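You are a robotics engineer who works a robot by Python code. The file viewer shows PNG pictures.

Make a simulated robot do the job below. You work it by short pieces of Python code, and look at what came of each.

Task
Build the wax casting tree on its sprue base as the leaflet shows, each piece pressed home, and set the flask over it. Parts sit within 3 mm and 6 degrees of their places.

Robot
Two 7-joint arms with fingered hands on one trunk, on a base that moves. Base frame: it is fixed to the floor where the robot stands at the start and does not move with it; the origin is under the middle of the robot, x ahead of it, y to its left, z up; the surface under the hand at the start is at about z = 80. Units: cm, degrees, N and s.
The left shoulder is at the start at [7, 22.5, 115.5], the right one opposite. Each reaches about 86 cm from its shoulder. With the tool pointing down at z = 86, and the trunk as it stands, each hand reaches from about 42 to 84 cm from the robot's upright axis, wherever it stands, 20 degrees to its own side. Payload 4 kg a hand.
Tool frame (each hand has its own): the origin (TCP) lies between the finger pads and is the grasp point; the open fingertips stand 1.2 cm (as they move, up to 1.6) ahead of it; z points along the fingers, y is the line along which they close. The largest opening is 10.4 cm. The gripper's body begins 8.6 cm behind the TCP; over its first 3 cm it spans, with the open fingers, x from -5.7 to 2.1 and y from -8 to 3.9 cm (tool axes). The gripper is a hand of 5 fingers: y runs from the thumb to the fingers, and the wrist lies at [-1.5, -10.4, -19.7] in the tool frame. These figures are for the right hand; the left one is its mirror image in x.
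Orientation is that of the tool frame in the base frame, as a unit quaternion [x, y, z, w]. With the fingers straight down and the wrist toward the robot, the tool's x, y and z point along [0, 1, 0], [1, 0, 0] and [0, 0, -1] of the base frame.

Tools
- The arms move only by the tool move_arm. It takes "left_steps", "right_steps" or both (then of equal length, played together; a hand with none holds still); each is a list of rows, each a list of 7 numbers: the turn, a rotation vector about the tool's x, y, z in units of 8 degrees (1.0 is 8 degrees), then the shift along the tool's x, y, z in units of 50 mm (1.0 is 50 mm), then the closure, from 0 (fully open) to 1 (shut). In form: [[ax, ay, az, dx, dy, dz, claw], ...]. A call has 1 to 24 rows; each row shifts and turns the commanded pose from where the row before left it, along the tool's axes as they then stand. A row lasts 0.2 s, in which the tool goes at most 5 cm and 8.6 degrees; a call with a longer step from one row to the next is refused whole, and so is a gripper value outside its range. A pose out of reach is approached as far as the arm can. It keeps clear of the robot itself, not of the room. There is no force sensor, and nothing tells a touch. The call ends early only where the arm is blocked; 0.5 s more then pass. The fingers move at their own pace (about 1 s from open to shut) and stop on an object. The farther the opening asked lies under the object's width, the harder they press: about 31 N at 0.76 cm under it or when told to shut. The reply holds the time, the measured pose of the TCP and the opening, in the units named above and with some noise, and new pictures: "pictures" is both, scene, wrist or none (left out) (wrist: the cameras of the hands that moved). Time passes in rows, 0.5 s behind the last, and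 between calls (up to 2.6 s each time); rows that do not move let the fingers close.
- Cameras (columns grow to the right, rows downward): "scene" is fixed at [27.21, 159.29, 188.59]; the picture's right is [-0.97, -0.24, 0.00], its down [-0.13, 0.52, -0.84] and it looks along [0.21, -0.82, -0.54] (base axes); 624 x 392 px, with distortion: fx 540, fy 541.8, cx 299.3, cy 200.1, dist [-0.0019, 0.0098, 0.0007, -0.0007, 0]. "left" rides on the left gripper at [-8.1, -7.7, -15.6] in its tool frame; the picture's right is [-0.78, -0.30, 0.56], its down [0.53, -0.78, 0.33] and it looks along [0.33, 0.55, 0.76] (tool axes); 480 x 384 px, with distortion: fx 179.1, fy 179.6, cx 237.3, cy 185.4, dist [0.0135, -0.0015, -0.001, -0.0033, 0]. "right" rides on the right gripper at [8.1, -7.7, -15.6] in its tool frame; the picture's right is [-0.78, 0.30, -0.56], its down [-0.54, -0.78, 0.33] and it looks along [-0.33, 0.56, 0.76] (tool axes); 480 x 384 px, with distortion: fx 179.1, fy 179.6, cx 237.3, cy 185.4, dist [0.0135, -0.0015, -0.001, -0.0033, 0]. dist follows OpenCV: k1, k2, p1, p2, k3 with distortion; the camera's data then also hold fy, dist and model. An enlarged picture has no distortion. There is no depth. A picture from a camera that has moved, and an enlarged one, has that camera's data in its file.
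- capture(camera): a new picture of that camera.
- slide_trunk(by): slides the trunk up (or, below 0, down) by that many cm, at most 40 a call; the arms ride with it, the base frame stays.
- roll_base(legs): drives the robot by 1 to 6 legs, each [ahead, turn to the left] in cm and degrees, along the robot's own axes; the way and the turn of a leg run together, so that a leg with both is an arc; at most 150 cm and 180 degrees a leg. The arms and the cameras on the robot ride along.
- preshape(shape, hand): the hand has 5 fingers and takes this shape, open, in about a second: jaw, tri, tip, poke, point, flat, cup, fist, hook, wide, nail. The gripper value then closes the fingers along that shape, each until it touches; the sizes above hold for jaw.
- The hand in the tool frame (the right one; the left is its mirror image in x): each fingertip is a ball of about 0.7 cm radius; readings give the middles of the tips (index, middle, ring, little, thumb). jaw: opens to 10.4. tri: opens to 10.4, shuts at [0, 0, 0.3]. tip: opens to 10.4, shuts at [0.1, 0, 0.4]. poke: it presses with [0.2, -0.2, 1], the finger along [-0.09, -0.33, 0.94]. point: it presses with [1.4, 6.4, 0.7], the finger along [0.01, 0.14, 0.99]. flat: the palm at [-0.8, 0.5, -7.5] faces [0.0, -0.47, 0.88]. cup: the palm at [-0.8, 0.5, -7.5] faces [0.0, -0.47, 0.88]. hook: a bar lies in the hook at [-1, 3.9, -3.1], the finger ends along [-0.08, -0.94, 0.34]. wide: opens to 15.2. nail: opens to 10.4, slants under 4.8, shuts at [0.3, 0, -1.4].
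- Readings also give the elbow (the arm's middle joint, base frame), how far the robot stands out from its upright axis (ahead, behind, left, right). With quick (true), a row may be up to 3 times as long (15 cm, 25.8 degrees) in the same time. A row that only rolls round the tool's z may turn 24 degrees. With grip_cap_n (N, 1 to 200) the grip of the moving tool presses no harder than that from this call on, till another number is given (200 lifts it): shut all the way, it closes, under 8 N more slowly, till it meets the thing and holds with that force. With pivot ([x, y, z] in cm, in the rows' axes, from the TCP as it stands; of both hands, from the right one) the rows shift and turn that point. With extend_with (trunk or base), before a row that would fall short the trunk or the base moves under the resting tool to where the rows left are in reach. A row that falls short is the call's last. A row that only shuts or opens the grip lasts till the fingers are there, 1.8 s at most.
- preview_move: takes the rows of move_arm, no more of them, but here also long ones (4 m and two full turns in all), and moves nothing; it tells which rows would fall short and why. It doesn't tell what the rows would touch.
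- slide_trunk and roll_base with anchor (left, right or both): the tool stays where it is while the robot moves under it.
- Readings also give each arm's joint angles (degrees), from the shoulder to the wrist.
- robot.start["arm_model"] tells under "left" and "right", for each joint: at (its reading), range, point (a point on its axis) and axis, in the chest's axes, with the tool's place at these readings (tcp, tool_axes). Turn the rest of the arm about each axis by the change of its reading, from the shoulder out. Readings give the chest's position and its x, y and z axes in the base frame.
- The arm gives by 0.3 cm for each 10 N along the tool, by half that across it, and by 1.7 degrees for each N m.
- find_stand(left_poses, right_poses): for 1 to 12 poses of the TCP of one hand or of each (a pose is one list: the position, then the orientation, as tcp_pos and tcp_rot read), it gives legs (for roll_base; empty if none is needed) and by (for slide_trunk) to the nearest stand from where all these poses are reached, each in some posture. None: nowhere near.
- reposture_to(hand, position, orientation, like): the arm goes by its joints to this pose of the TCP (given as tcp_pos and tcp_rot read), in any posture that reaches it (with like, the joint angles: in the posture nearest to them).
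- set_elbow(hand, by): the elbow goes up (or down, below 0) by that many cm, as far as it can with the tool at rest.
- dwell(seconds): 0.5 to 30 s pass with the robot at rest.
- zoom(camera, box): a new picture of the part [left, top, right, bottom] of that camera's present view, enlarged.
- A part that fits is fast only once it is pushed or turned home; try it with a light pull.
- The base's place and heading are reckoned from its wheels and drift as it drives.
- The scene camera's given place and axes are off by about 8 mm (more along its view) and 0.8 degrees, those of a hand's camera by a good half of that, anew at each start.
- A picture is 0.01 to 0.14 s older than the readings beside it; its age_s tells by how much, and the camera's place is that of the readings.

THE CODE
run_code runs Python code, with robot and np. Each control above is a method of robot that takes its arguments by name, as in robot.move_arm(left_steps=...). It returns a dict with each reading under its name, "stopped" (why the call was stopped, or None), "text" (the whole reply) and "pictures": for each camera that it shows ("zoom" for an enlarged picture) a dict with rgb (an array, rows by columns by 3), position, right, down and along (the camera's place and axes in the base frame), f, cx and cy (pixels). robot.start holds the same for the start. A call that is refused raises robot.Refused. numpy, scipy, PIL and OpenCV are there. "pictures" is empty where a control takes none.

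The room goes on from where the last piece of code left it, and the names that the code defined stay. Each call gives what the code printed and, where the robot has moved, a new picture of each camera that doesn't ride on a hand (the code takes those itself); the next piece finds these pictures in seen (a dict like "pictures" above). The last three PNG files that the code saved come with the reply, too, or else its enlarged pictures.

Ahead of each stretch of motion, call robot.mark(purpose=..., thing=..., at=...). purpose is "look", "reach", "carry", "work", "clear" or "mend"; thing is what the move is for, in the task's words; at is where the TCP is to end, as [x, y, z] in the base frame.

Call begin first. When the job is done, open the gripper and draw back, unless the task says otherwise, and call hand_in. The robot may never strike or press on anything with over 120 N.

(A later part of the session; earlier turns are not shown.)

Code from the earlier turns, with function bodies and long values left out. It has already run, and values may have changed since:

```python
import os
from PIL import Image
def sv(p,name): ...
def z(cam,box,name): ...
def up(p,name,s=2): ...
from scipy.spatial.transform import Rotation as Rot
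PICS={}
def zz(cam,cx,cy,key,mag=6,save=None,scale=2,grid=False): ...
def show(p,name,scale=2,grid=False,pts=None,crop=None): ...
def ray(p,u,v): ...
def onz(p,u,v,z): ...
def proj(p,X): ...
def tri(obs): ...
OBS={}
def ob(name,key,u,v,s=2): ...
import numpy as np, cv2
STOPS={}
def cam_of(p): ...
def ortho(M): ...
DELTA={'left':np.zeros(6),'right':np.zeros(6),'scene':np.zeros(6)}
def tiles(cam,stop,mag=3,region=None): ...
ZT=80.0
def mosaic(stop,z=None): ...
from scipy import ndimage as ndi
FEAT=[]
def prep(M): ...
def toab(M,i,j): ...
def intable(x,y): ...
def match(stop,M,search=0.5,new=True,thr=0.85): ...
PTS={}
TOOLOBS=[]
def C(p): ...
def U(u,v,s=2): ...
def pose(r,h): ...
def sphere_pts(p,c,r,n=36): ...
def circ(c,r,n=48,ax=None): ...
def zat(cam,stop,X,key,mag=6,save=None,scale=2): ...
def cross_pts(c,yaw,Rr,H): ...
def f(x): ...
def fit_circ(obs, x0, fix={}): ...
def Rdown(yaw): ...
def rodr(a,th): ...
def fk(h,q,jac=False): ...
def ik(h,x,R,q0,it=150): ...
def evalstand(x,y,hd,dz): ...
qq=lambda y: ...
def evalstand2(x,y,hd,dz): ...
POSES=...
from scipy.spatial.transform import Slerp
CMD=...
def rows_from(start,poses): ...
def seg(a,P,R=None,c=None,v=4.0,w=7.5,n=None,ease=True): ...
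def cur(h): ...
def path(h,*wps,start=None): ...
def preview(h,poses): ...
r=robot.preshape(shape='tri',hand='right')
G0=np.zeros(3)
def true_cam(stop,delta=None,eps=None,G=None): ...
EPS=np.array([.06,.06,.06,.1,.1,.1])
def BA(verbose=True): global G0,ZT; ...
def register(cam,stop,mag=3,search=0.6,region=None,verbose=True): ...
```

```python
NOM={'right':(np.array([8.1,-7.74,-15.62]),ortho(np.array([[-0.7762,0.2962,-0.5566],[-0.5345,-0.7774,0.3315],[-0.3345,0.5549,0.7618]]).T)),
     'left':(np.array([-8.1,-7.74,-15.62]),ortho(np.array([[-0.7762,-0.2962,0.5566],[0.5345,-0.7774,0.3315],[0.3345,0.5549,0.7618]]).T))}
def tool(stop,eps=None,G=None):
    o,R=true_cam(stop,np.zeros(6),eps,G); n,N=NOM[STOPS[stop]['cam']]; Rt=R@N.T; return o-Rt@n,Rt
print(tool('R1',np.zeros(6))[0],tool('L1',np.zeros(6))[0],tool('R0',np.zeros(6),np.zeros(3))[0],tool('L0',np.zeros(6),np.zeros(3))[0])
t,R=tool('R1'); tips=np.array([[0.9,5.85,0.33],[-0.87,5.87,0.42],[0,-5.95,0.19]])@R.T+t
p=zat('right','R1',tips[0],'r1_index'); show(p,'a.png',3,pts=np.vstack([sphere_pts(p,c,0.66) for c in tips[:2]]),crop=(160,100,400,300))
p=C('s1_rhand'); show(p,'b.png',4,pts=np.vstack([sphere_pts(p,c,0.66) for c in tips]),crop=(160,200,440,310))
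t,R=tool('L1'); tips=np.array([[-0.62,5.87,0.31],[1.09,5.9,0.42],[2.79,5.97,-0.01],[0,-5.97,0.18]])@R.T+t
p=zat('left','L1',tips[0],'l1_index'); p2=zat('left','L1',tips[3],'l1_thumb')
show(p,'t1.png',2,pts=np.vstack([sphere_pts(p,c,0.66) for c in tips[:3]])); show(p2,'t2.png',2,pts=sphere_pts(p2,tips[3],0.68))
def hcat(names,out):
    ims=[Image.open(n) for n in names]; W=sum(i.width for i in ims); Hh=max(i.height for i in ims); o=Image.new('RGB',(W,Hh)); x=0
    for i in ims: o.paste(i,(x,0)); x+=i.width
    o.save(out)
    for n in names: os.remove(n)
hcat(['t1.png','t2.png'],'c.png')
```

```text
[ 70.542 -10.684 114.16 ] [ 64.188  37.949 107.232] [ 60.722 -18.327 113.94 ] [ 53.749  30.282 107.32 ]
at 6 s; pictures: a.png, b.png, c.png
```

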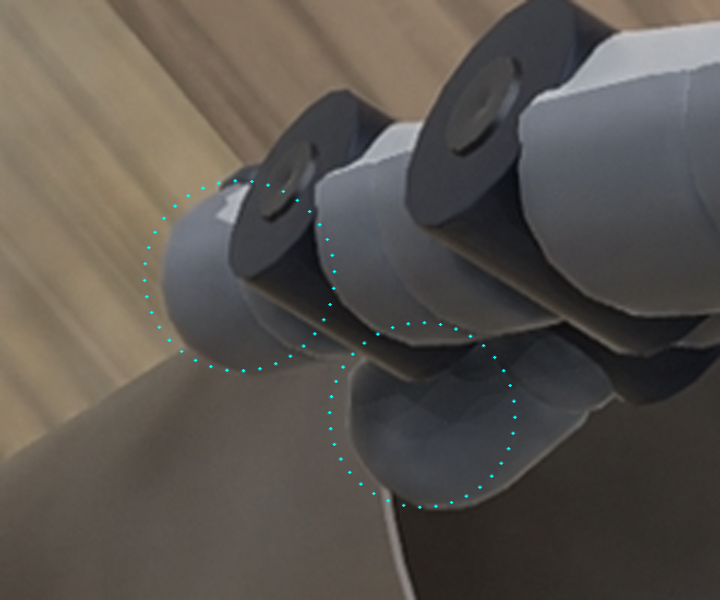

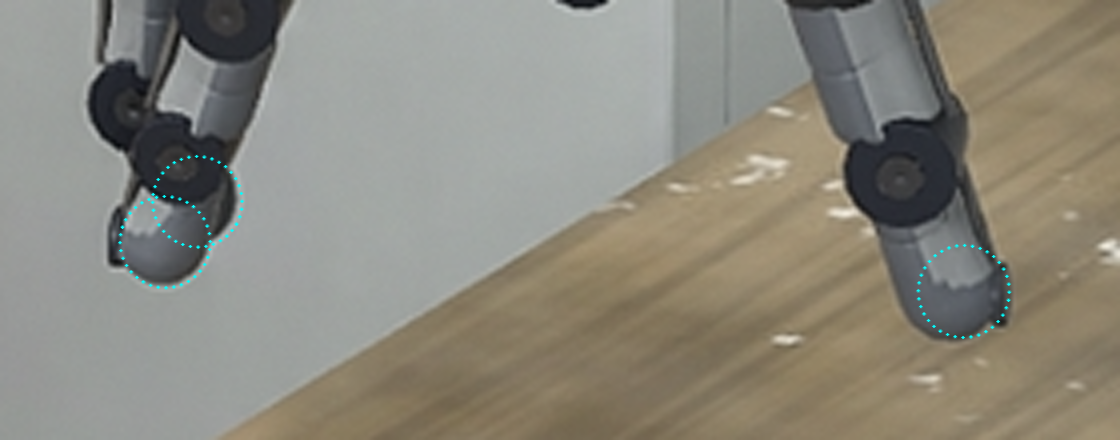

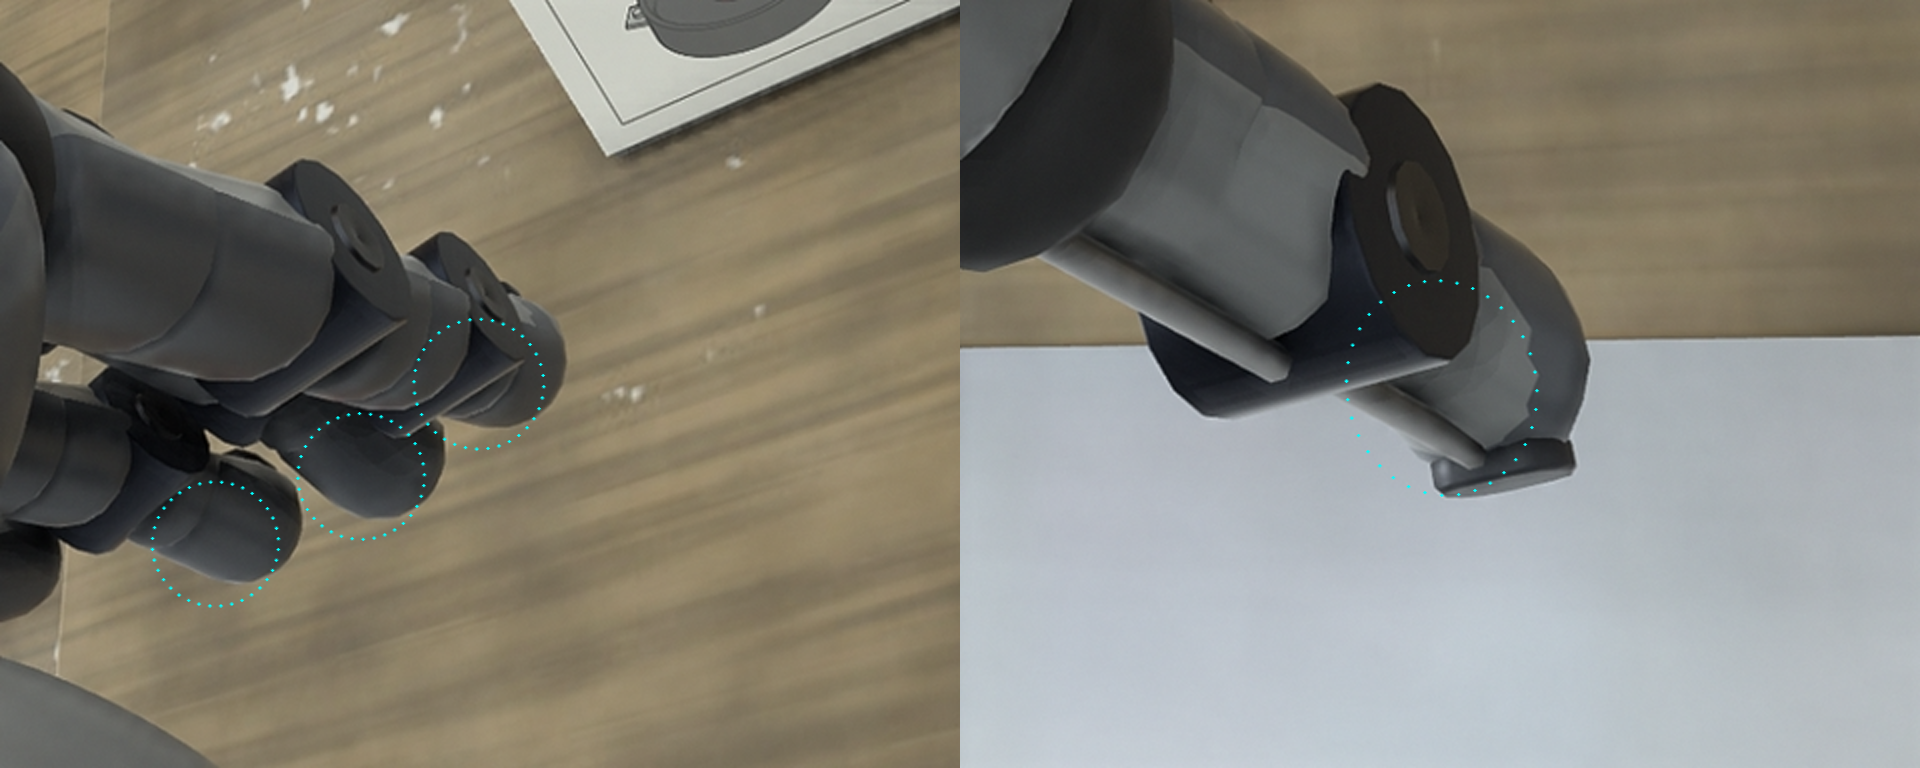

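```python
import inspect
TP=[]
def UC(u,v,s,crop): return (u+0.5)/s-0.5+crop[0],(v+0.5)/s-0.5+crop[1]
def tp(hs,q,key,uv,sg=0.07): TP.append((hs,np.array(q,float),key,uv,sg))
JR=[[0.65,5.87,0.31],[-1.11,5.88,0.38],[-2.8,5.95,0],[0,-5.95,0.18]]
for q,uv in zip(JR[:3],[(502,388),(617,476),(752,538)]): tp('R0',q,'r0_index',U(*uv),0.1)
tp('R0',JR[3],'r0_thumb',U(483,388))
tp('R1',[0.9,5.85,0.33],'r1_index',UC(255,280,3,(160,100)),0.1); tp('R1',[-0.87,5.87,0.42],'r1_index',UC(439,418,3,(160,100)),0.1)
JL=np.array(JR)*[-1,1,1]
for q,uv in zip(JL[:3],[(504,365),(383,456),(241,522)]): tp('L1',q,'l1_index',U(*uv))
tp('L1',JL[3],'l1_thumb',U(531,363))
tp('R1',[0.9,5.85,0.33],'s1_rhand',UC(165,242,4,(160,200)),0.08); tp('R1',JR[3],'s1_rhand',UC(953,291,4,(160,200)),0.08)
tp('L0',JL[3],'s0_lhand',U(861,597),0.08); tp('L0',JL[2],'s0_lhand',U(352,584),0.1)
def tp_res(x,hs,i1):
    cams=['left','right','scene']; out=[]
    e=lambda s: x[18+6*hs.index(s):24+6*hs.index(s)] if s in hs else np.zeros(6)
    for s,q,key,(u,v),sg in TP:
        t,Rt=tool(s,e(s),x[i1-3:i1]); p=PICS[key]; ci=cams.index(p['cam'])
        o,R=true_cam(p['stop'],x[6*ci:6*ci+6],e(p['stop']),x[i1-3:i1]); Q=(Rt@q+t-o)@R
        d=np.array([(u-p['cx'])/p['f'],(v-p['cy'])/p['f'],1]); d/=np.linalg.norm(d); e1=np.cross(d,[0,1,0]); e1/=np.linalg.norm(e1)
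        out+=[Q@e1/sg,Q@np.cross(d,e1)/sg]
    return np.array(out)
def BA(verbose=True):
    global ZT,G0
    fs=[F for F in FEAT if len(F['obs'])>1]
    ns=[n for n,l in OBS.items() if len(set(PICS[k]['stop'] for k,_,_ in l))>1]
    hs=[s for s in STOPS if STOPS[s]['cam']!='scene']; cams=['left','right','scene']
    for n in ns:
        if n not in PTS: PTS[n]=tri([(C(k),u,v) for k,u,v in OBS[n]])[0]
    x=np.concatenate([DELTA[c] for c in cams]+[STOPS[s].get('eps',np.zeros(6)) for s in hs]+[G0,[ZT]]+[F['xy'] for F in fs]+[PTS[n] for n in ns])
    i1=21+6*len(hs); i2=i1+1+2*len(fs)
    per={s:([],[],[]) for s in STOPS}
    for i,F in enumerate(fs):
        for s,ab in F['obs'].items(): per[s][0].append(i);per[s][1].append(ab);per[s][2].append(0.01)
    for i,n in enumerate(ns):
        for k,u,v in OBS[n]:
            p=PICS[k];s=p['stop'];per[s][0].append(len(fs)+i);per[s][1].append([(u-p['cx'])/p['f'],(v-p['cy'])/p['f']]);per[s][2].append(0.03)
    per={s:(np.array(a,int),np.array(b).reshape(-1,2),np.array(c)) for s,(a,b,c) in per.items() if len(a)}
    E12={}
    for s,(idx,ab,sg) in per.items():
        d=np.c_[ab,np.ones(len(ab))]; d/=np.linalg.norm(d,axis=1)[:,None]
        e1=np.cross(d,[0,1,0]);e1/=np.linalg.norm(e1,axis=1)[:,None];E12[s]=(e1,np.cross(d,e1))
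    def pts(x): return np.vstack([np.c_[x[i1+1:i2].reshape(-1,2),np.full(len(fs),x[i1])],x[i2:].reshape(-1,3)])
    def rs(x,s,P):
        ci=cams.index(STOPS[s]['cam']); e=x[18+6*hs.index(s):24+6*hs.index(s)] if s in hs else np.zeros(6)
        o,R=true_cam(s,x[6*ci:6*ci+6],e,x[i1-3:i1]); Q=(P-o)@R; e1,e2=E12[s]
        return np.c_[(Q*e1).sum(1),(Q*e2).sum(1)]/per[s][2][:,None]
    sig=np.concatenate([[.3,.3,.4,.3,.3,.3]]*2+[[.6,.6,1.2,.5,.5,.5]]+[EPS]*len(hs)+[[1,1,1],[.5]]); mu=np.zeros(i1+1); mu[i1]=80
    tps=set([a[0] for a in TP]+[PICS[a[2]]['stop'] for a in TP]); tcols=list(range(18))+list(range(i1-3,i1))+[18+6*hs.index(s)+k for s in tps if s in hs for k in range(6)]
    for it in range(12):
        Hh=np.zeros((len(x),len(x))); g=np.zeros(len(x)); P=pts(x); med={}
        for s,(idx,ab,sg) in per.items():
            r=rs(x,s,P[idx]); w=1/np.sqrt(1+(r**2).sum(1)/4); med[s]=np.median(abs(r)); J=np.zeros((len(idx),2,len(x)))
            ci=cams.index(STOPS[s]['cam']); cols=list(range(6*ci,6*ci+6))+list(range(i1-3,i1))+(list(range(18+6*hs.index(s),24+6*hs.index(s))) if s in hs else [])
            for c in cols:
                y=x.copy();y[c]+=1e-4;J[:,:,c]=(rs(y,s,P[idx])-r)/1e-4
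            for a in range(3):
                dd=(rs(x,s,P[idx]+np.eye(3)[a]*1e-4)-r)/1e-4
                for k,i in enumerate(idx):
                    c=(i1+1+2*i+a if a<2 else i1) if i<len(fs) else i2+3*(i-len(fs))+a
                    J[k,:,c]+=dd[k]
            J=(J*w[:,None,None]).reshape(-1,len(x)); Hh+=J.T@J; g+=J.T@(r*w[:,None]).ravel()
        Hh[np.arange(i1+1),np.arange(i1+1)]+=1/sig**2; g[:i1+1]+=(x[:i1+1]-mu)/sig**2
        rt=tp_res(x,hs,i1); J=np.zeros((len(rt),len(x)))
        for c in tcols:
            y=x.copy();y[c]+=1e-4;J[:,c]=(tp_res(y,hs,i1)-rt)/1e-4
        Hh+=J.T@J; g+=J.T@rt
        dx=-np.linalg.solve(Hh,g); x=x+dx
        if abs(dx).max()<1e-3: break
    for i,c in enumerate(cams): DELTA[c]=x[6*i:6*i+6].copy()
    for i,s in enumerate(hs): STOPS[s]['eps']=x[18+6*i:24+6*i].copy()
    ZT=float(x[i1]); G0=x[i1-3:i1].copy()
    for i,F in enumerate(fs): F['xy']=x[i1+1+2*i:i1+3+2*i].copy()
    for i,n in enumerate(ns): PTS[n]=x[i2+3*i:i2+3*i+3].copy()
    for F in FEAT:
        if len(F['obs'])==1:
            s,ab=list(F['obs'].items())[0]; o,R=true_cam(s); d=R@np.r_[ab,1]; F['xy']=(o+d*(ZT-o[2])/d[2])[:2]
    if verbose:
        sd=np.sqrt(np.diag(np.linalg.inv(Hh)))
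        if verbose==2:
            for i,c in enumerate(cams[:2]): print(c,DELTA[c],'+-',sd[6*i:6*i+6])
            print('tips',np.round(rt,1))
        print('ZT',round(ZT,3),'+-',round(sd[i1],3),'G',G0,len(fs),'features; peg',PTS['peg'])
        for s in list(per)[-(1 if verbose==1 else 99):]: print(s,len(per[s][0]),'med',round(float(med[s]),2),STOPS[s].get('eps',''))
BA(2)
c=PTS['conetop0']
p=zat('right','R1',c-[0,0,2.5],'r1_cone',save='a.png',scale=2)
p=zat('scene','S0',c-[0,0,2.5],'s1_cone'); show(p,'b.png',5,crop=(230,110,400,280))
```

```text
left [ 0.047  0.278  0.309  0.331 -0.003  0.113] +- [0.042 0.038 0.05  0.074 0.075 0.088]
right [-0.128 -0.256 -0.516  0.084 -0.167  0.108] +- [0.046 0.04  0.058 0.075 0.08  0.089]
tips [ 0.5  0.2  0.  -0.1 -0.3 -0.4 -0.4 -0.4  0.4  0.2  0.7  0.3 -0.4  1.   0.1  0.2  0.2 -0.3  1.1  0.9  0.4  0.5 -0.6  0.7 -0.8 -0.9 -0.7 -1.2]
ZT 80.123 +- 0.089 G [-0.019  0.23  -0.195] 110 features; peg [69.792 13.85  82.675]
L0 85 med 0.23 [ 0.032 -0.02   0.047  0.021  0.01  -0.027]
R0 77 med 0.21 [ 0.021 -0.009 -0.083  0.07   0.008 -0.028]
S0 95 med 0.28 
R1 56 med 0.29 [-0.038 -0.013  0.112 -0.046 -0.024  0.061]
L1 39 med 0.21 [-0.022  0.023 -0.088  0.009 -0.011  0.031]
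at 6 s; pictures: a.png, b.png
```

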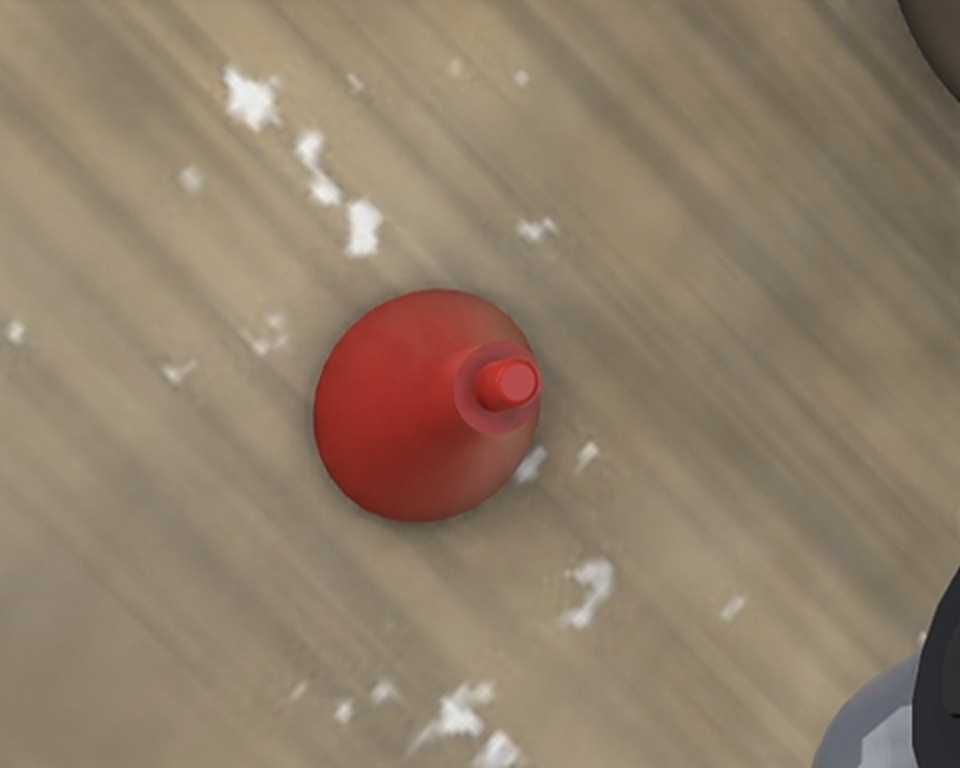

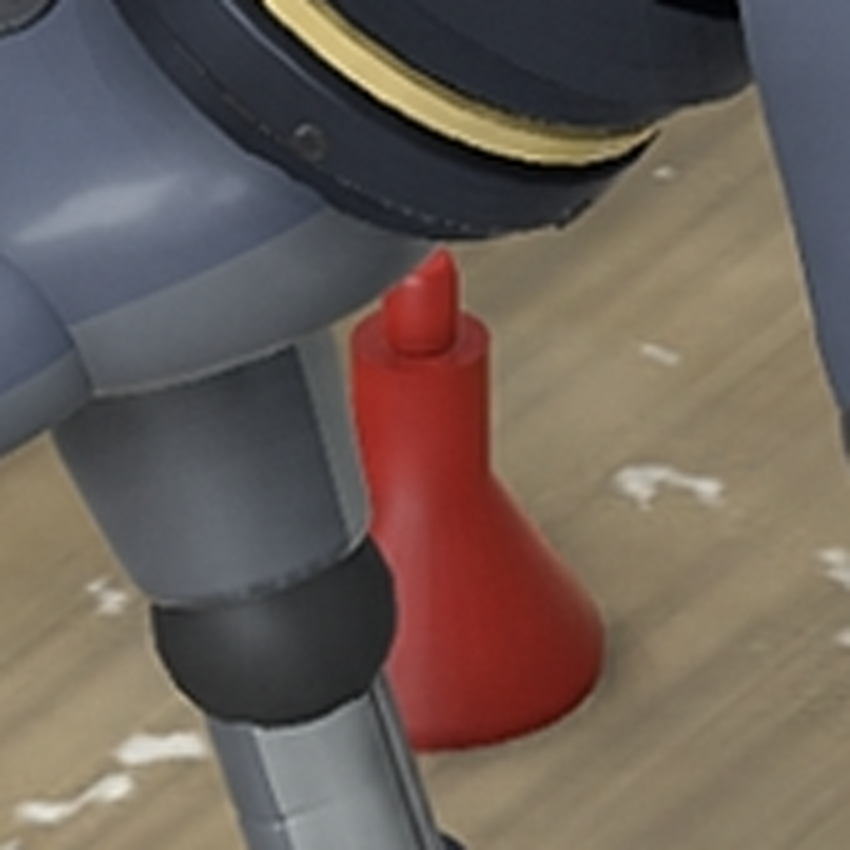

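```python
def colormap(p,col):
    f=cv2.GaussianBlur(np.asarray(p['rgb']).astype(np.float32),(0,0),0.7); r,g,b=f[...,0],f[...,1],f[...,2]; s=r+g+b+30
    return {'red':(r-1.55*g-0.1*b+0.1*g)/s-0.0,'orange':(r-1.5*g+0.0*b)/s,'green':(g-1.12*np.maximum(r,b)-2)/s,'blue':(b-1.6*r-0.15*g)/s,'purple':(np.minimum(r,b)-1.3*g)/s,'yellow':(g-2.1*b)/s}[col]
def edges(p,col,step=3,thr=0.0,minarea=150,sc=3):
    m=cv2.resize(colormap(p,col),None,fx=sc,fy=sc,interpolation=cv2.INTER_CUBIC)>thr
    cs,_=cv2.findContours(m.astype(np.uint8),cv2.RETR_LIST,cv2.CHAIN_APPROX_NONE); out=[]
    Hh,W=p['rgb'].shape[:2]; f=cv2.GaussianBlur(np.asarray(p['rgb']).astype(np.float32),(0,0),0.6)
    for c in cs:
        if cv2.contourArea(c)<minarea*sc*sc: continue
        c=(c[:,0]+0.5)/sc-0.5; cs_=ndi.gaussian_filter1d(c,6,axis=0,mode='wrap'); tg=np.roll(cs_,-3,0)-np.roll(cs_,3,0)
        c=c[::step*sc]; tg=tg[::step*sc]; n=np.c_[tg[:,1],-tg[:,0]]; n/=np.linalg.norm(n,axis=1)[:,None]+1e-9
        ts=np.arange(-3,3.01,0.25); S=c[:,None]+ts[None,:,None]*n[:,None]
        v=np.stack([ndi.map_coordinates(f[...,k],[S[...,1],S[...,0]],order=1,mode='nearest') for k in range(3)],-1)
        gr=(np.gradient(v,axis=1)**2).sum(-1); w=np.clip(gr-0.5*gr.max(1,keepdims=True),0,None)+1e-9
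        c=c+n*((w*ts).sum(1)/w.sum(1))[:,None]
        out.append(c[(c[:,0]>4)&(c[:,1]>4)&(c[:,0]<W-5)&(c[:,1]<Hh-5)])
    return np.vstack(out) if out else np.zeros((0,2))
def sd_poly(rho,z,prof):
    V=np.array(prof,float)[:,::-1]; V=np.vstack([V,V[::-1]*[-1,1]]); d=np.full(rho.shape,1e9); ins=np.zeros(rho.shape,bool)
    for a,b in zip(V,np.roll(V,-1,0)):
        if a[0]<=0 and b[0]<=0: continue
        e=b-a; wx,wy=rho-a[0],z-a[1]; t=np.clip((wx*e[0]+wy*e[1])/(e@e+1e-12),0,1); d=np.minimum(d,(wx-t*e[0])**2+(wy-t*e[1])**2)
        if abs(e[1])>1e-9: ins^=((a[1]>z)!=(b[1]>z))&(rho<a[0]+wy*e[0]/e[1])
    return np.sqrt(d)*np.where(ins,-1,1)
def rev(prof): return lambda P: sd_poly(np.hypot(P[...,0],P[...,1]),P[...,2],prof)
def rays(p,uv):
    d=p['along']+np.outer((uv[:,0]-p['cx'])/p['f'],p['right'])+np.outer((uv[:,1]-p['cy'])/p['f'],p['down']); return np.array(p['position']),d/np.linalg.norm(d,axis=1)[:,None]
def raysd(sdf,t,R,o,d,zc=3,span=6):
    o=(o-t)@R; d=d@R; t0=d@(np.array([0,0,zc])-o); ts=t0[:,None]+np.linspace(-span,span,81)[None]; h=span/40
    for k in range(3):
        v=sdf(o+ts[...,None]*d[:,None]); i=v.argmin(1); tb=ts[np.arange(len(d)),i]; ts=tb[:,None]+np.linspace(-h,h,11)[None]; h/=5
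    return v.min(1)
def fit_sil(model,x0,sig,data,zc=3,span=6,scales=(0.2,0.06,0.025),extra=None):
    # model(x)->(sdf,t,R); data: [(pic,uv)]
    x=np.array(x0,float); sig=np.array(sig,float); x0=x.copy(); rr=[rays(p,uv) for p,uv in data]; free=np.where(sig>0)[0]
    def f(x):
        sdf,t,R=model(x); return np.concatenate([raysd(sdf,t,R,o,d,zc,span) for o,d in rr])
    for s in scales:
        for it in range(6):
            r=f(x); w=1/(1+(r/s)**2)/0.05
            J=np.stack([(f(x+np.eye(len(x))[k]*2e-3)-r)/2e-3 for k in free],1)*w[:,None]
            Hh=J.T@J+np.diag(1/sig[free]**2); g=J.T@(r*w)+(x-x0)[free]/sig[free]**2
            if extra:
                e=np.array(extra(x)); Je=np.stack([(np.array(extra(x+np.eye(len(x))[k]*1e-3))-e)/1e-3 for k in free],1); Hh+=Je.T@Je; g+=Je.T@e
            dx=-np.linalg.solve(Hh,g); x[free]+=dx
            if abs(dx).max()<2e-3: break
    r=f(x); sd=np.zeros(len(x)); sd[free]=np.sqrt(np.diag(np.linalg.inv(Hh))); ok=abs(r)<0.05
    print('fit',x,'\n +-',sd,'inl',ok.sum(),'/',len(r),'rms',round(float(r[ok].std()),3))
    return x,np.split(r,np.cumsum([len(uv) for _,uv in data])[:-1])
def showfit(data,rs,name,size=620):
    ims=[]
    for (p,uv),r in zip(data,rs):
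        im=np.asarray(p['rgb']).astype(np.uint8); lo=np.maximum(uv.min(0)-15,0).astype(int); hi=(uv.max(0)+15).astype(int); im=im[lo[1]:hi[1],lo[0]:hi[0]]
        s=size/max(im.shape[:2]); im=cv2.resize(im,None,fx=s,fy=s,interpolation=cv2.INTER_CUBIC)
        for q,e in zip(uv,r): cv2.circle(im,tuple(int(v) for v in np.round((q-lo+0.5)*s-0.5)),2,(0,255,255) if abs(e)<0.03 else ((255,255,0) if e>0 else (255,0,255)),-1)
        ims.append(np.pad(im,((0,size+2-im.shape[0]),(0,4),(0,0))))
    Image.fromarray(np.hstack(ims)).save(name)
def coneprof(s): return [(0,s[0]),(s[1],s[0]),(s[2],s[3]),(s[4],s[3]),(s[4],s[5]),(s[6]-0.2,s[5]),(s[6],s[5]-0.12)]
data=[(C(k),edges(PICS[k],'red')) for k in ['r1_cone','s1_cone','r_cone','l_cone']]
x,rs=fit_sil(lambda x:(rev(coneprof(x[2:])),np.array([x[0],x[1],ZT]),np.eye(3)),[c[0],c[1],2.4,0.2,3,0.85,4.9,0.45,6],[1,1,.3,.3,.5,.2,.5,.1,.3],data)
showfit(data,rs,'a.png',450); CONE0=x[:2].copy(); CONES=x[2:].copy()
print(tri([(C('r1_cone'),*U(517,381)),(C('r_cone'),*U(551,320))]))
```

```text
fit [ 71.636 -14.149   2.397   0.377   2.755   0.891   4.778   0.489   5.978] 
 +- [0.005 0.006 0.005 0.025 0.049 0.009 0.021 0.003 0.07 ] inl 390 / 558 rms 0.012
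(array([ 71.63 , -14.113,  86.091]), [0.025, 0.025])
at 6 s; pictures: a.png
```

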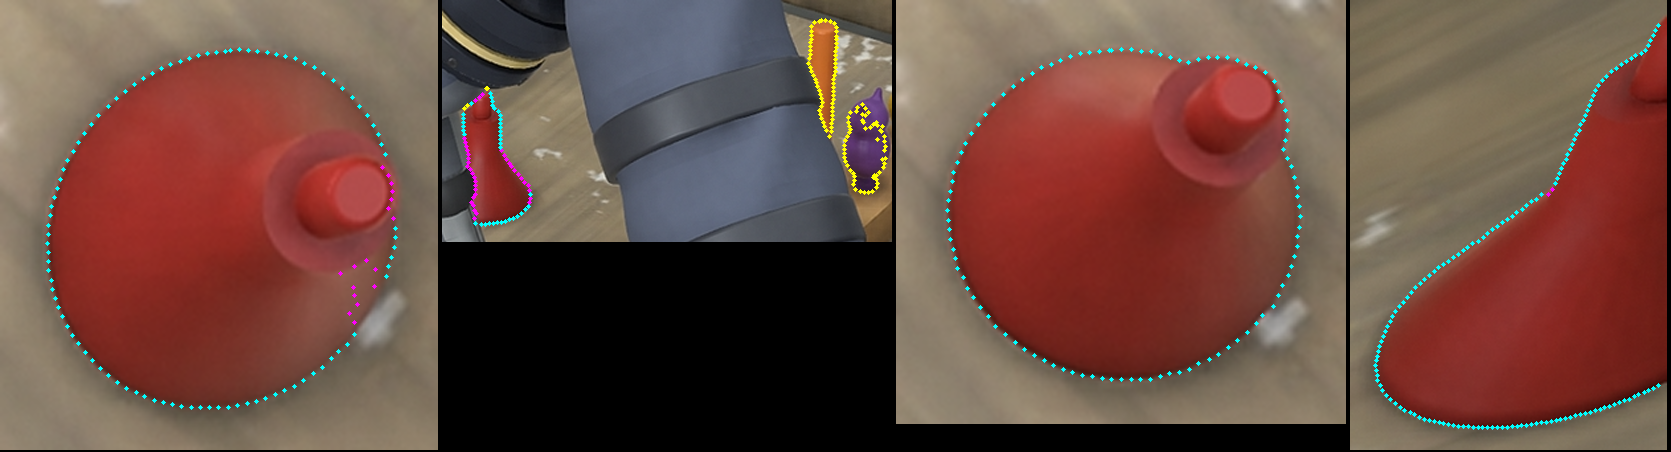

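```python
LAST={}
def go(h,poses,cap=None,quiet=False,**kw):
    rows=rows_from(CMD[h],poses); r=None
    for i in range(0,len(rows),24):
        a={h+'_steps':rows[i:i+24]}
        if cap is not None: a['grip_cap_n']=cap
        r=robot.move_arm(**a,**kw)
        if r['stopped']: print('STOPPED',r['stopped'],r['text'][:400]); break
    CMD[h]=dict(p=poses[-1][0].copy(),R=poses[-1][1].copy(),c=poses[-1][2]); LAST[h]=r
    t,R=pose(r,h)
    if not quiet: print('t',r['time_s'],'tcp',t,'err',t-CMD[h]['p'],'rot err',np.degrees(Rot.from_matrix(R@CMD[h]['R'].T).as_rotvec()),'gap',r[h+'_finger_gap'],'\n tips',r[h+'_fingertips'],'\n q',r[h+'_joint angles'],'elbow',r[h+'_elbow'],'chest',r['chest position'])
    return r
def sync(h,stop):
    t,R=tool(stop); print('seen tool',t,'minus cmd',t-CMD[h]['p'],'rot',np.degrees(Rot.from_matrix(R@CMD[h]['R'].T).as_rotvec())); CMD[h]['p']=t; CMD[h]['R']=R
sync('right','R1'); sync('left','L1')
def cl(gap): return float(np.clip(1-gap/10.3,0,1))
ps=path('right',dict(P=[CONE0[0]-0.08,CONE0[1],91],R=Rdown(0),c=cl(4.0),v=4),dict(P=[CONE0[0]-0.08,CONE0[1],88.0],v=2))
print(preview('right',ps)[:60])
robot.mark(purpose="reach",thing="red wax sprue cone",at=[71.6,-14.15,84.2])
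r=go('right',ps)
M=register('right','R2',search=0.6); sync('right','R2')
t,R=tool('R2'); tips=np.array(r['right_fingertips'])[[0,1,4]]@R.T+t
p=zat('right','R2',t-[0,0,1.5],'r2_a',mag=4); show(p,'a.png',2,pts=np.vstack([sphere_pts(p,c,0.68) for c in tips]))
p=zat('scene','S0',t-[0,0,1.5],'s2_a'); show(p,'b.png',2,pts=np.vstack([sphere_pts(p,c,0.68) for c in tips]))
```

```text
seen tool [ 70.586 -10.683 114.048] minus cmd [9.786 7.717 0.078] rot [-0.009  0.005 -0.513]
seen tool [ 64.132  37.952 107.307] minus cmd [10.332  7.712  0.027] rot [-0.055 -0.024 -0.541]
every row is in reach
right fingertips at the last pose, as 
t 8.3 tcp [ 71.65 -14.27  87.76] err [ 0.094 -0.121 -0.24 ] rot err [-0.081  0.081  0.162] gap 3.79 
 tips [[0.85, 2.5, 0.42], [-0.86, 2.57, 0.27], [-2.42, -0.69, -5.65], [-3.68, -0.8, -6.19], [-0.01, -2.43, 0.19]] 
 q [61.4, 45.3, -64.4, 98.1, -136.4, 71.7, -130.6] elbow [39.01, -36.7, 104.77] chest [10.18, 7.9, 115.53]
ZT 80.1 +- 0.075 G [ 0.004  0.187 -0.177] 111 features; peg [69.823 13.836 82.654]
R2 28 med 0.31 [-0.027  0.016 -0.039 -0.034 -0.024 -0.002]
matched (28, 0) (28, 1)
seen tool [ 71.516 -14.166  87.944] minus cmd [-0.04  -0.017 -0.056] rot [-0.034  0.075  0.058]
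at 8 s; pictures: scene, a.png, b.png
```

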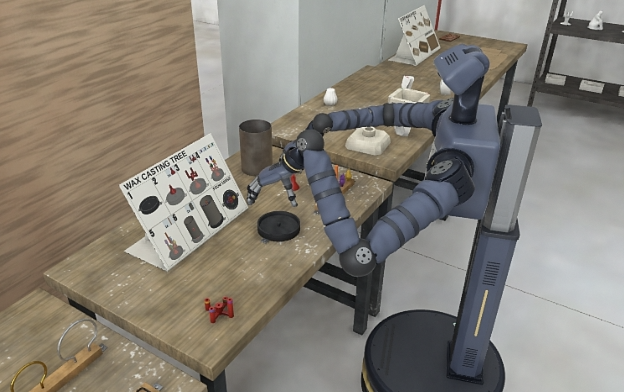

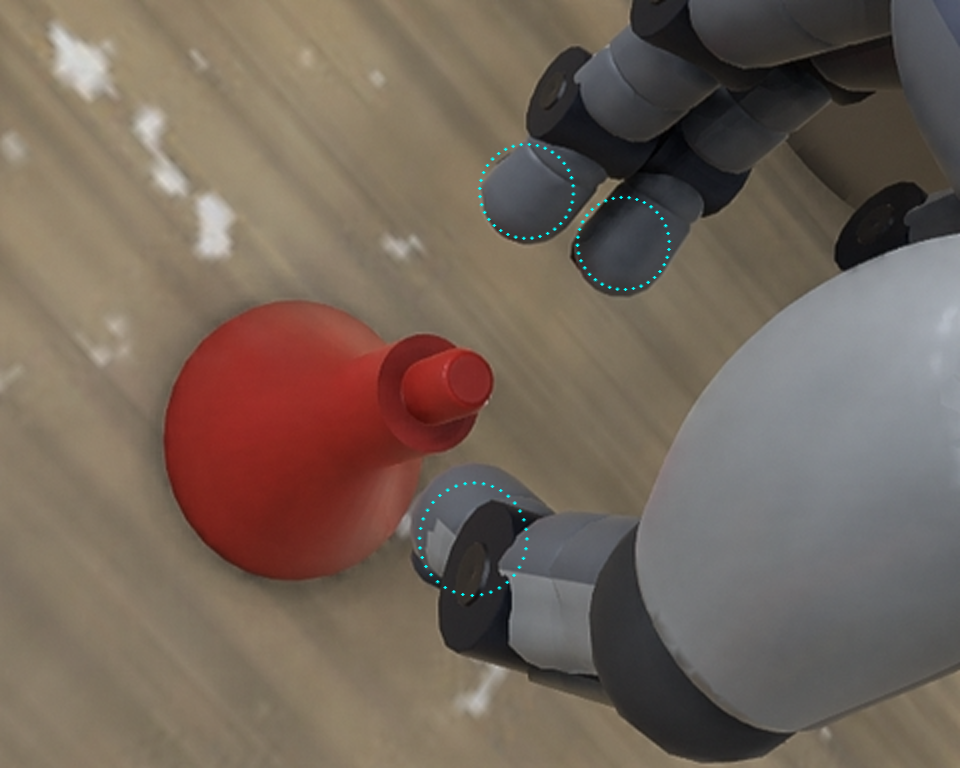

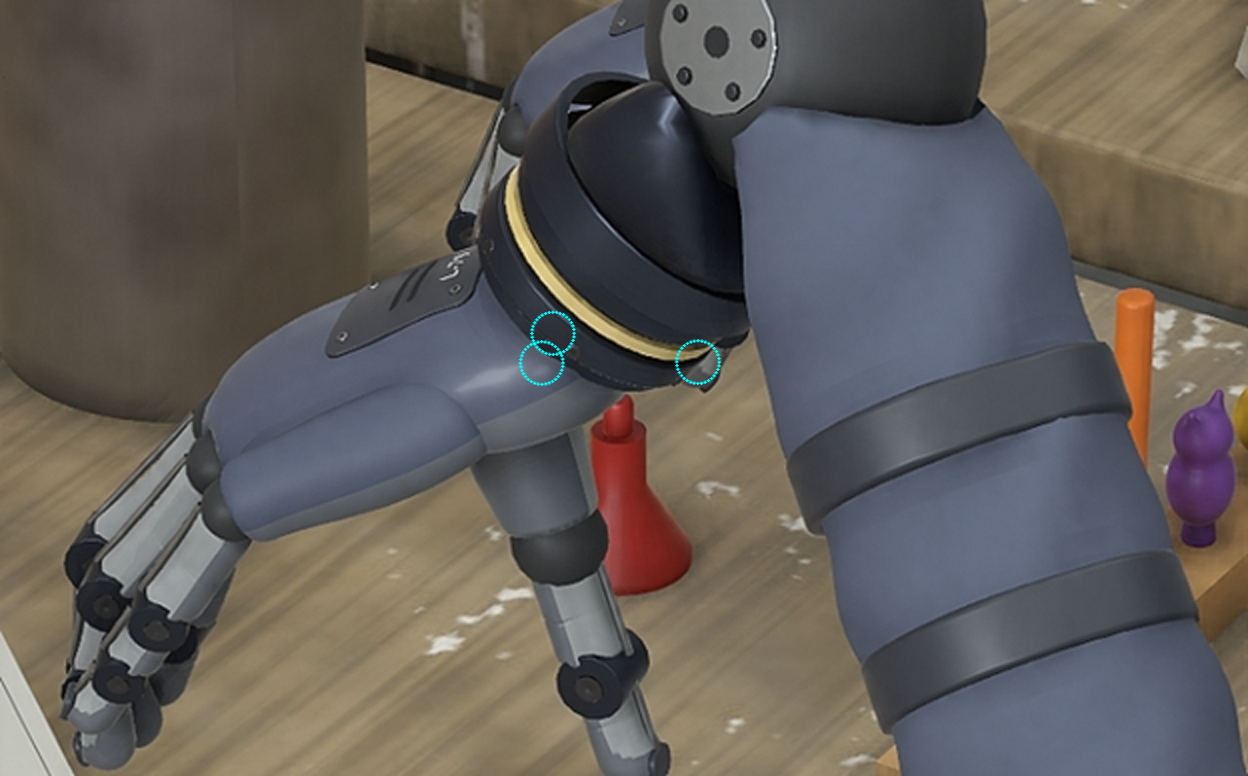

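```python
data=[(C(k),edges(PICS[k],'red')) for k in ['r1_cone','s1_cone','r2_a','l_cone']]
x,rs=fit_sil(lambda x:(rev(coneprof(x[2:])),np.array([x[0],x[1],ZT]),np.eye(3)),np.r_[CONE0,CONES],[1,1,.3,.3,.5,.2,.5,.1,.3],data); CONE0=x[:2].copy(); CONES=x[2:].copy()
P=np.array([CONE0[0]-0.17,CONE0[1],ZT+4.0])
ps=path('right',dict(P=P,R=Rdown(0),c=cl(3.2),v=1.4),dict(P=P,n=1),dict(P=P,c=1.0,n=1))
r=go('right',ps,cap=20)
M=register('right','R3',search=0.4)
t,R=tool('R3'); print(t); tips=np.array(r['right_fingertips'])[[0,1,4]]@R.T+t
p=zat('right','R3',t-[0,0,1.5],'r3_a',mag=5); show(p,'a.png',2,pts=np.vstack([sphere_pts(p,c,0.68) for c in tips]))
def Rt(a,b,yaw=0): return Rot.from_rotvec(np.radians([a,b,0])).as_matrix()@rodr([0,0,1],np.radians(yaw))
data=[(p,edges(p,'red'))]
x,rs=fit_sil(lambda x:(rev(coneprof(CONES)),x[:3],Rt(x[3],x[4])),[*CONE0,ZT,0,0],[.5,.5,.1,3,3],data); showfit(data,rs,'b.png')
```

```text
fit [ 71.684 -14.169   2.394   0.398   2.736   0.888   4.797   0.478   6.053] 
 +- [0.005 0.007 0.005 0.027 0.048 0.008 0.029 0.009 0.038] inl 432 / 599 rms 0.012
t 10.9 tcp [ 71.76 -14.26  84.07] err [ 0.246 -0.091 -0.03 ] rot err [-0.081  0.081 -0.   ] gap 0.81 
 tips [[0.95, 1.02, 0.39], [-0.83, 1.02, 0.37], [-2.55, -0.71, -5.99], [-3.5, -0.64, -6.59], [0.0, -1.46, 0.31]] 
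 q [58.2, 44.6, -66.0, 95.8, -139.5, 67.4, -129.6] elbow [38.19, -36.79, 103.44] chest [10.17, 7.92, 115.53]
ZT 80.082 +- 0.068 G [ 0.009  0.167 -0.171] 111 features; peg [69.833 13.827 82.636]
R3 27 med 0.25 [-0.025 -0.008 -0.042 -0.018  0.036 -0.017]
matched (27, 0) (27, 0)
[ 71.624 -14.208  84.158]
fit [ 71.537 -14.246  80.12   -0.451   1.314] 
 +- [0.015 0.015 0.037 0.172 0.157] inl 181 / 288 rms 0.01
at 11 s; pictures: scene, a.png, b.png
```

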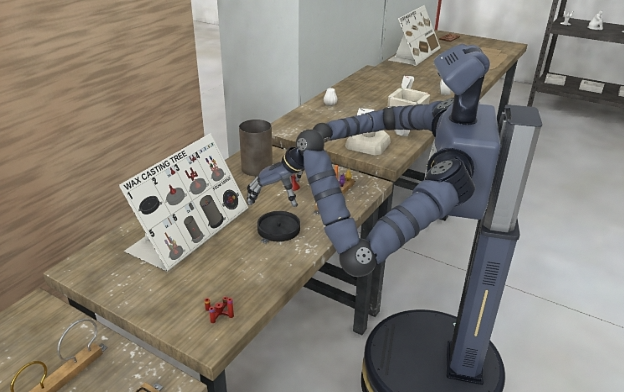

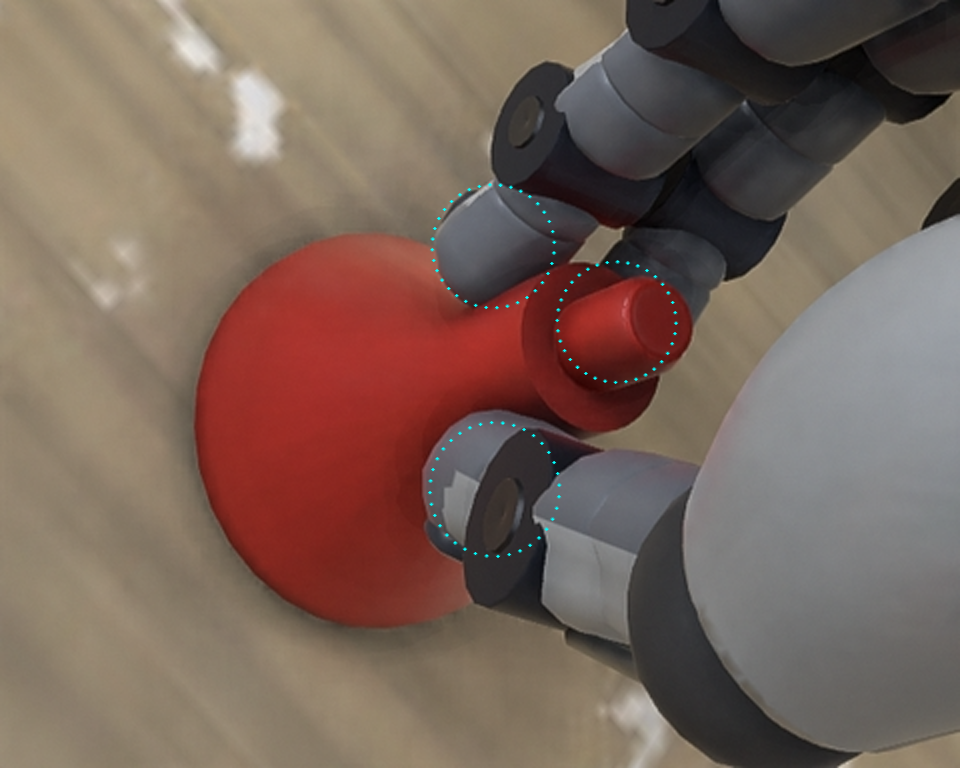

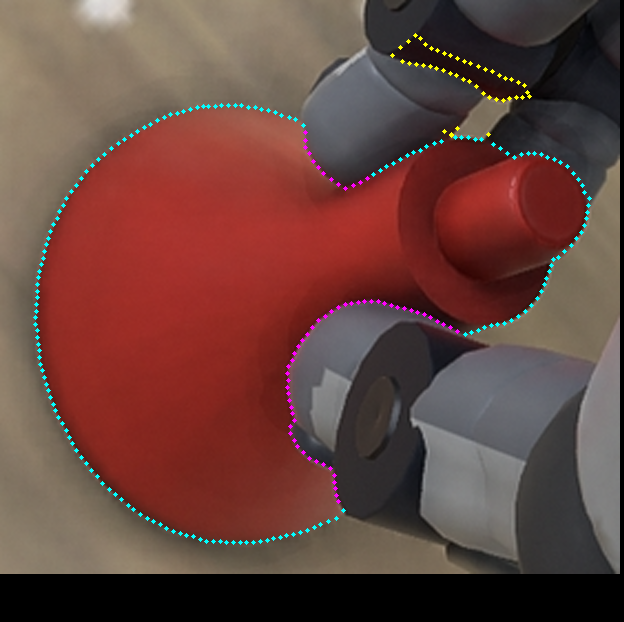

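```python
t,R=tool('R3'); INH=(R.T@(x[:3]-t),R.T@Rt(x[3],x[4])); print(INH[0])
PEG=PTS['peg'].copy()
def spline_path(h,pts,R=None,c=None,v=3.5,w=7.5,r0=0.0,r1=1.0,ramp=1.2):
    # smooth path through rounded corners, slow at both ends
    p0,R0_,c0=cur(h); P=np.vstack([p0]+[np.array(p,float) for p in pts])
    d=np.r_[0,np.cumsum(np.linalg.norm(np.diff(P,axis=0),axis=1))]; s=np.linspace(0,d[-1],max(int(d[-1]/0.05),20)); Q=np.stack([np.interp(s,d,P[:,k]) for k in range(3)],1)
    n=len(Q); k=min(n-1,80); Qp=np.vstack([2*Q[0]-Q[k:0:-1],Q,2*Q[-1]-Q[-2:-k-2:-1]]); Q=ndi.gaussian_filter1d(Qp,min(16,n/8),axis=0)[k:k+n]; Q[-1]=P[-1]
    L=np.r_[0,np.cumsum(np.linalg.norm(np.diff(Q,axis=0),axis=1))]
    R=R0_ if R is None else R; c=c0 if c is None else c; ang=np.degrees(Rot.from_matrix(R0_.T@R).magnitude())
    if ang>0.1: v=min(v,w*L[-1]*(r1-r0)/ang)
    vel=np.minimum(v,np.sqrt(2*ramp*np.minimum(L,L[-1]-L))+0.3); T=np.r_[0,np.cumsum(np.diff(L)/(0.5*(vel[1:]+vel[:-1])))]
    N=max(1,int(np.ceil(T[-1]))); ls=np.interp(np.arange(1,N+1)/N*T[-1],T,L); sl=Slerp([0,1],Rot.from_matrix([R0_,R])); out=[]
    for l in ls:
        u=float(np.clip((l/L[-1]-r0)/(r1-r0),0,1)); out.append((np.array([np.interp(l,L,Q[:,k]) for k in range(3)]),sl(u).as_matrix(),c0+(c-c0)*u))
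    return out
CMD['right']['p']=np.array([t[0],t[1],CMD['right']['p'][2]]); 
tg=PEG+[0,0,0.9]-Rdown(0)@INH[0]; print(tg)
ps=spline_path('right',[[t[0],t[1],89.5],[tg[0],tg[1],89.5],tg]); print(len(ps),preview('right',ps)[:40])
robot.mark(purpose="carry",thing="red wax sprue cone",at=[float(tg[0]),float(tg[1]),85.5])
r=go('right',ps)
M=register('right','R4',search=0.5); sync('right','R4')
t,R=tool('R4'); o=t+R@INH[0]
p=zat('right','R4',o+[0,0,2],'r4_a',mag=5); ps_=zat('scene','S0',o+[0,0,2],'s4_a',save='b.png')
tiles('left','L1b',6,(0,0,80,64)); STOPS.pop('L1b'); pl=zat('left','L1',o+[0,0,2],'l4_a',save='c.png')
data=[(q,edges(q,'red')) for q in (p,ps_,pl)]
x,rs=fit_sil(lambda x:(rev(coneprof(CONES)),x[:3],Rt(x[3],x[4])),[*o,0,0],[.5,.5,.5,3,3],data); showfit(data,rs,'a.png'); print('peg',PTS['peg'],'pred',o)
```

```text
[-0.035 -0.083  4.038]
[69.916 13.862 87.575]
12 every row is in reach
right fingertips a
t 13.8 tcp [70.07 13.81 87.46] err [ 0.154 -0.052 -0.115] rot err [ 0.    -0.162 -0.   ] gap 0.65 
 tips [[0.78, 1.02, 0.45], [-0.98, 0.94, 0.38], [-2.47, -0.37, -6.67], [-3.69, -0.55, -7.01], [0.06, -1.44, 0.41]] 
 q [71.2, 6.5, -79.3, 81.9, -145.2, 83.7, -107.4] elbow [48.25, -16.47, 105.19] chest [10.16, 8.08, 115.22]
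ZT 80.042 +- 0.062 G [ 0.006  0.193 -0.175] 111 features; peg [69.855 13.851 82.6  ]
R4 31 med 0.25 [ 0.064  0.055 -0.021 -0.037  0.018 -0.002]
matched (31, 0) (31, 0)
seen tool [69.965 13.936 87.579] minus cmd [0.05  0.074 0.004] rot [ 0.027 -0.22   0.004]
fit [69.833 13.782 83.523 -1.268  2.988] 
 +- [0.009 0.011 0.016 0.137 0.113] inl 352 / 655 rms 0.017
peg [69.855 13.851 82.6  ] pred [69.898 13.903 83.54 ]
at 14 s; pictures: scene, b.png, c.png, a.png
```

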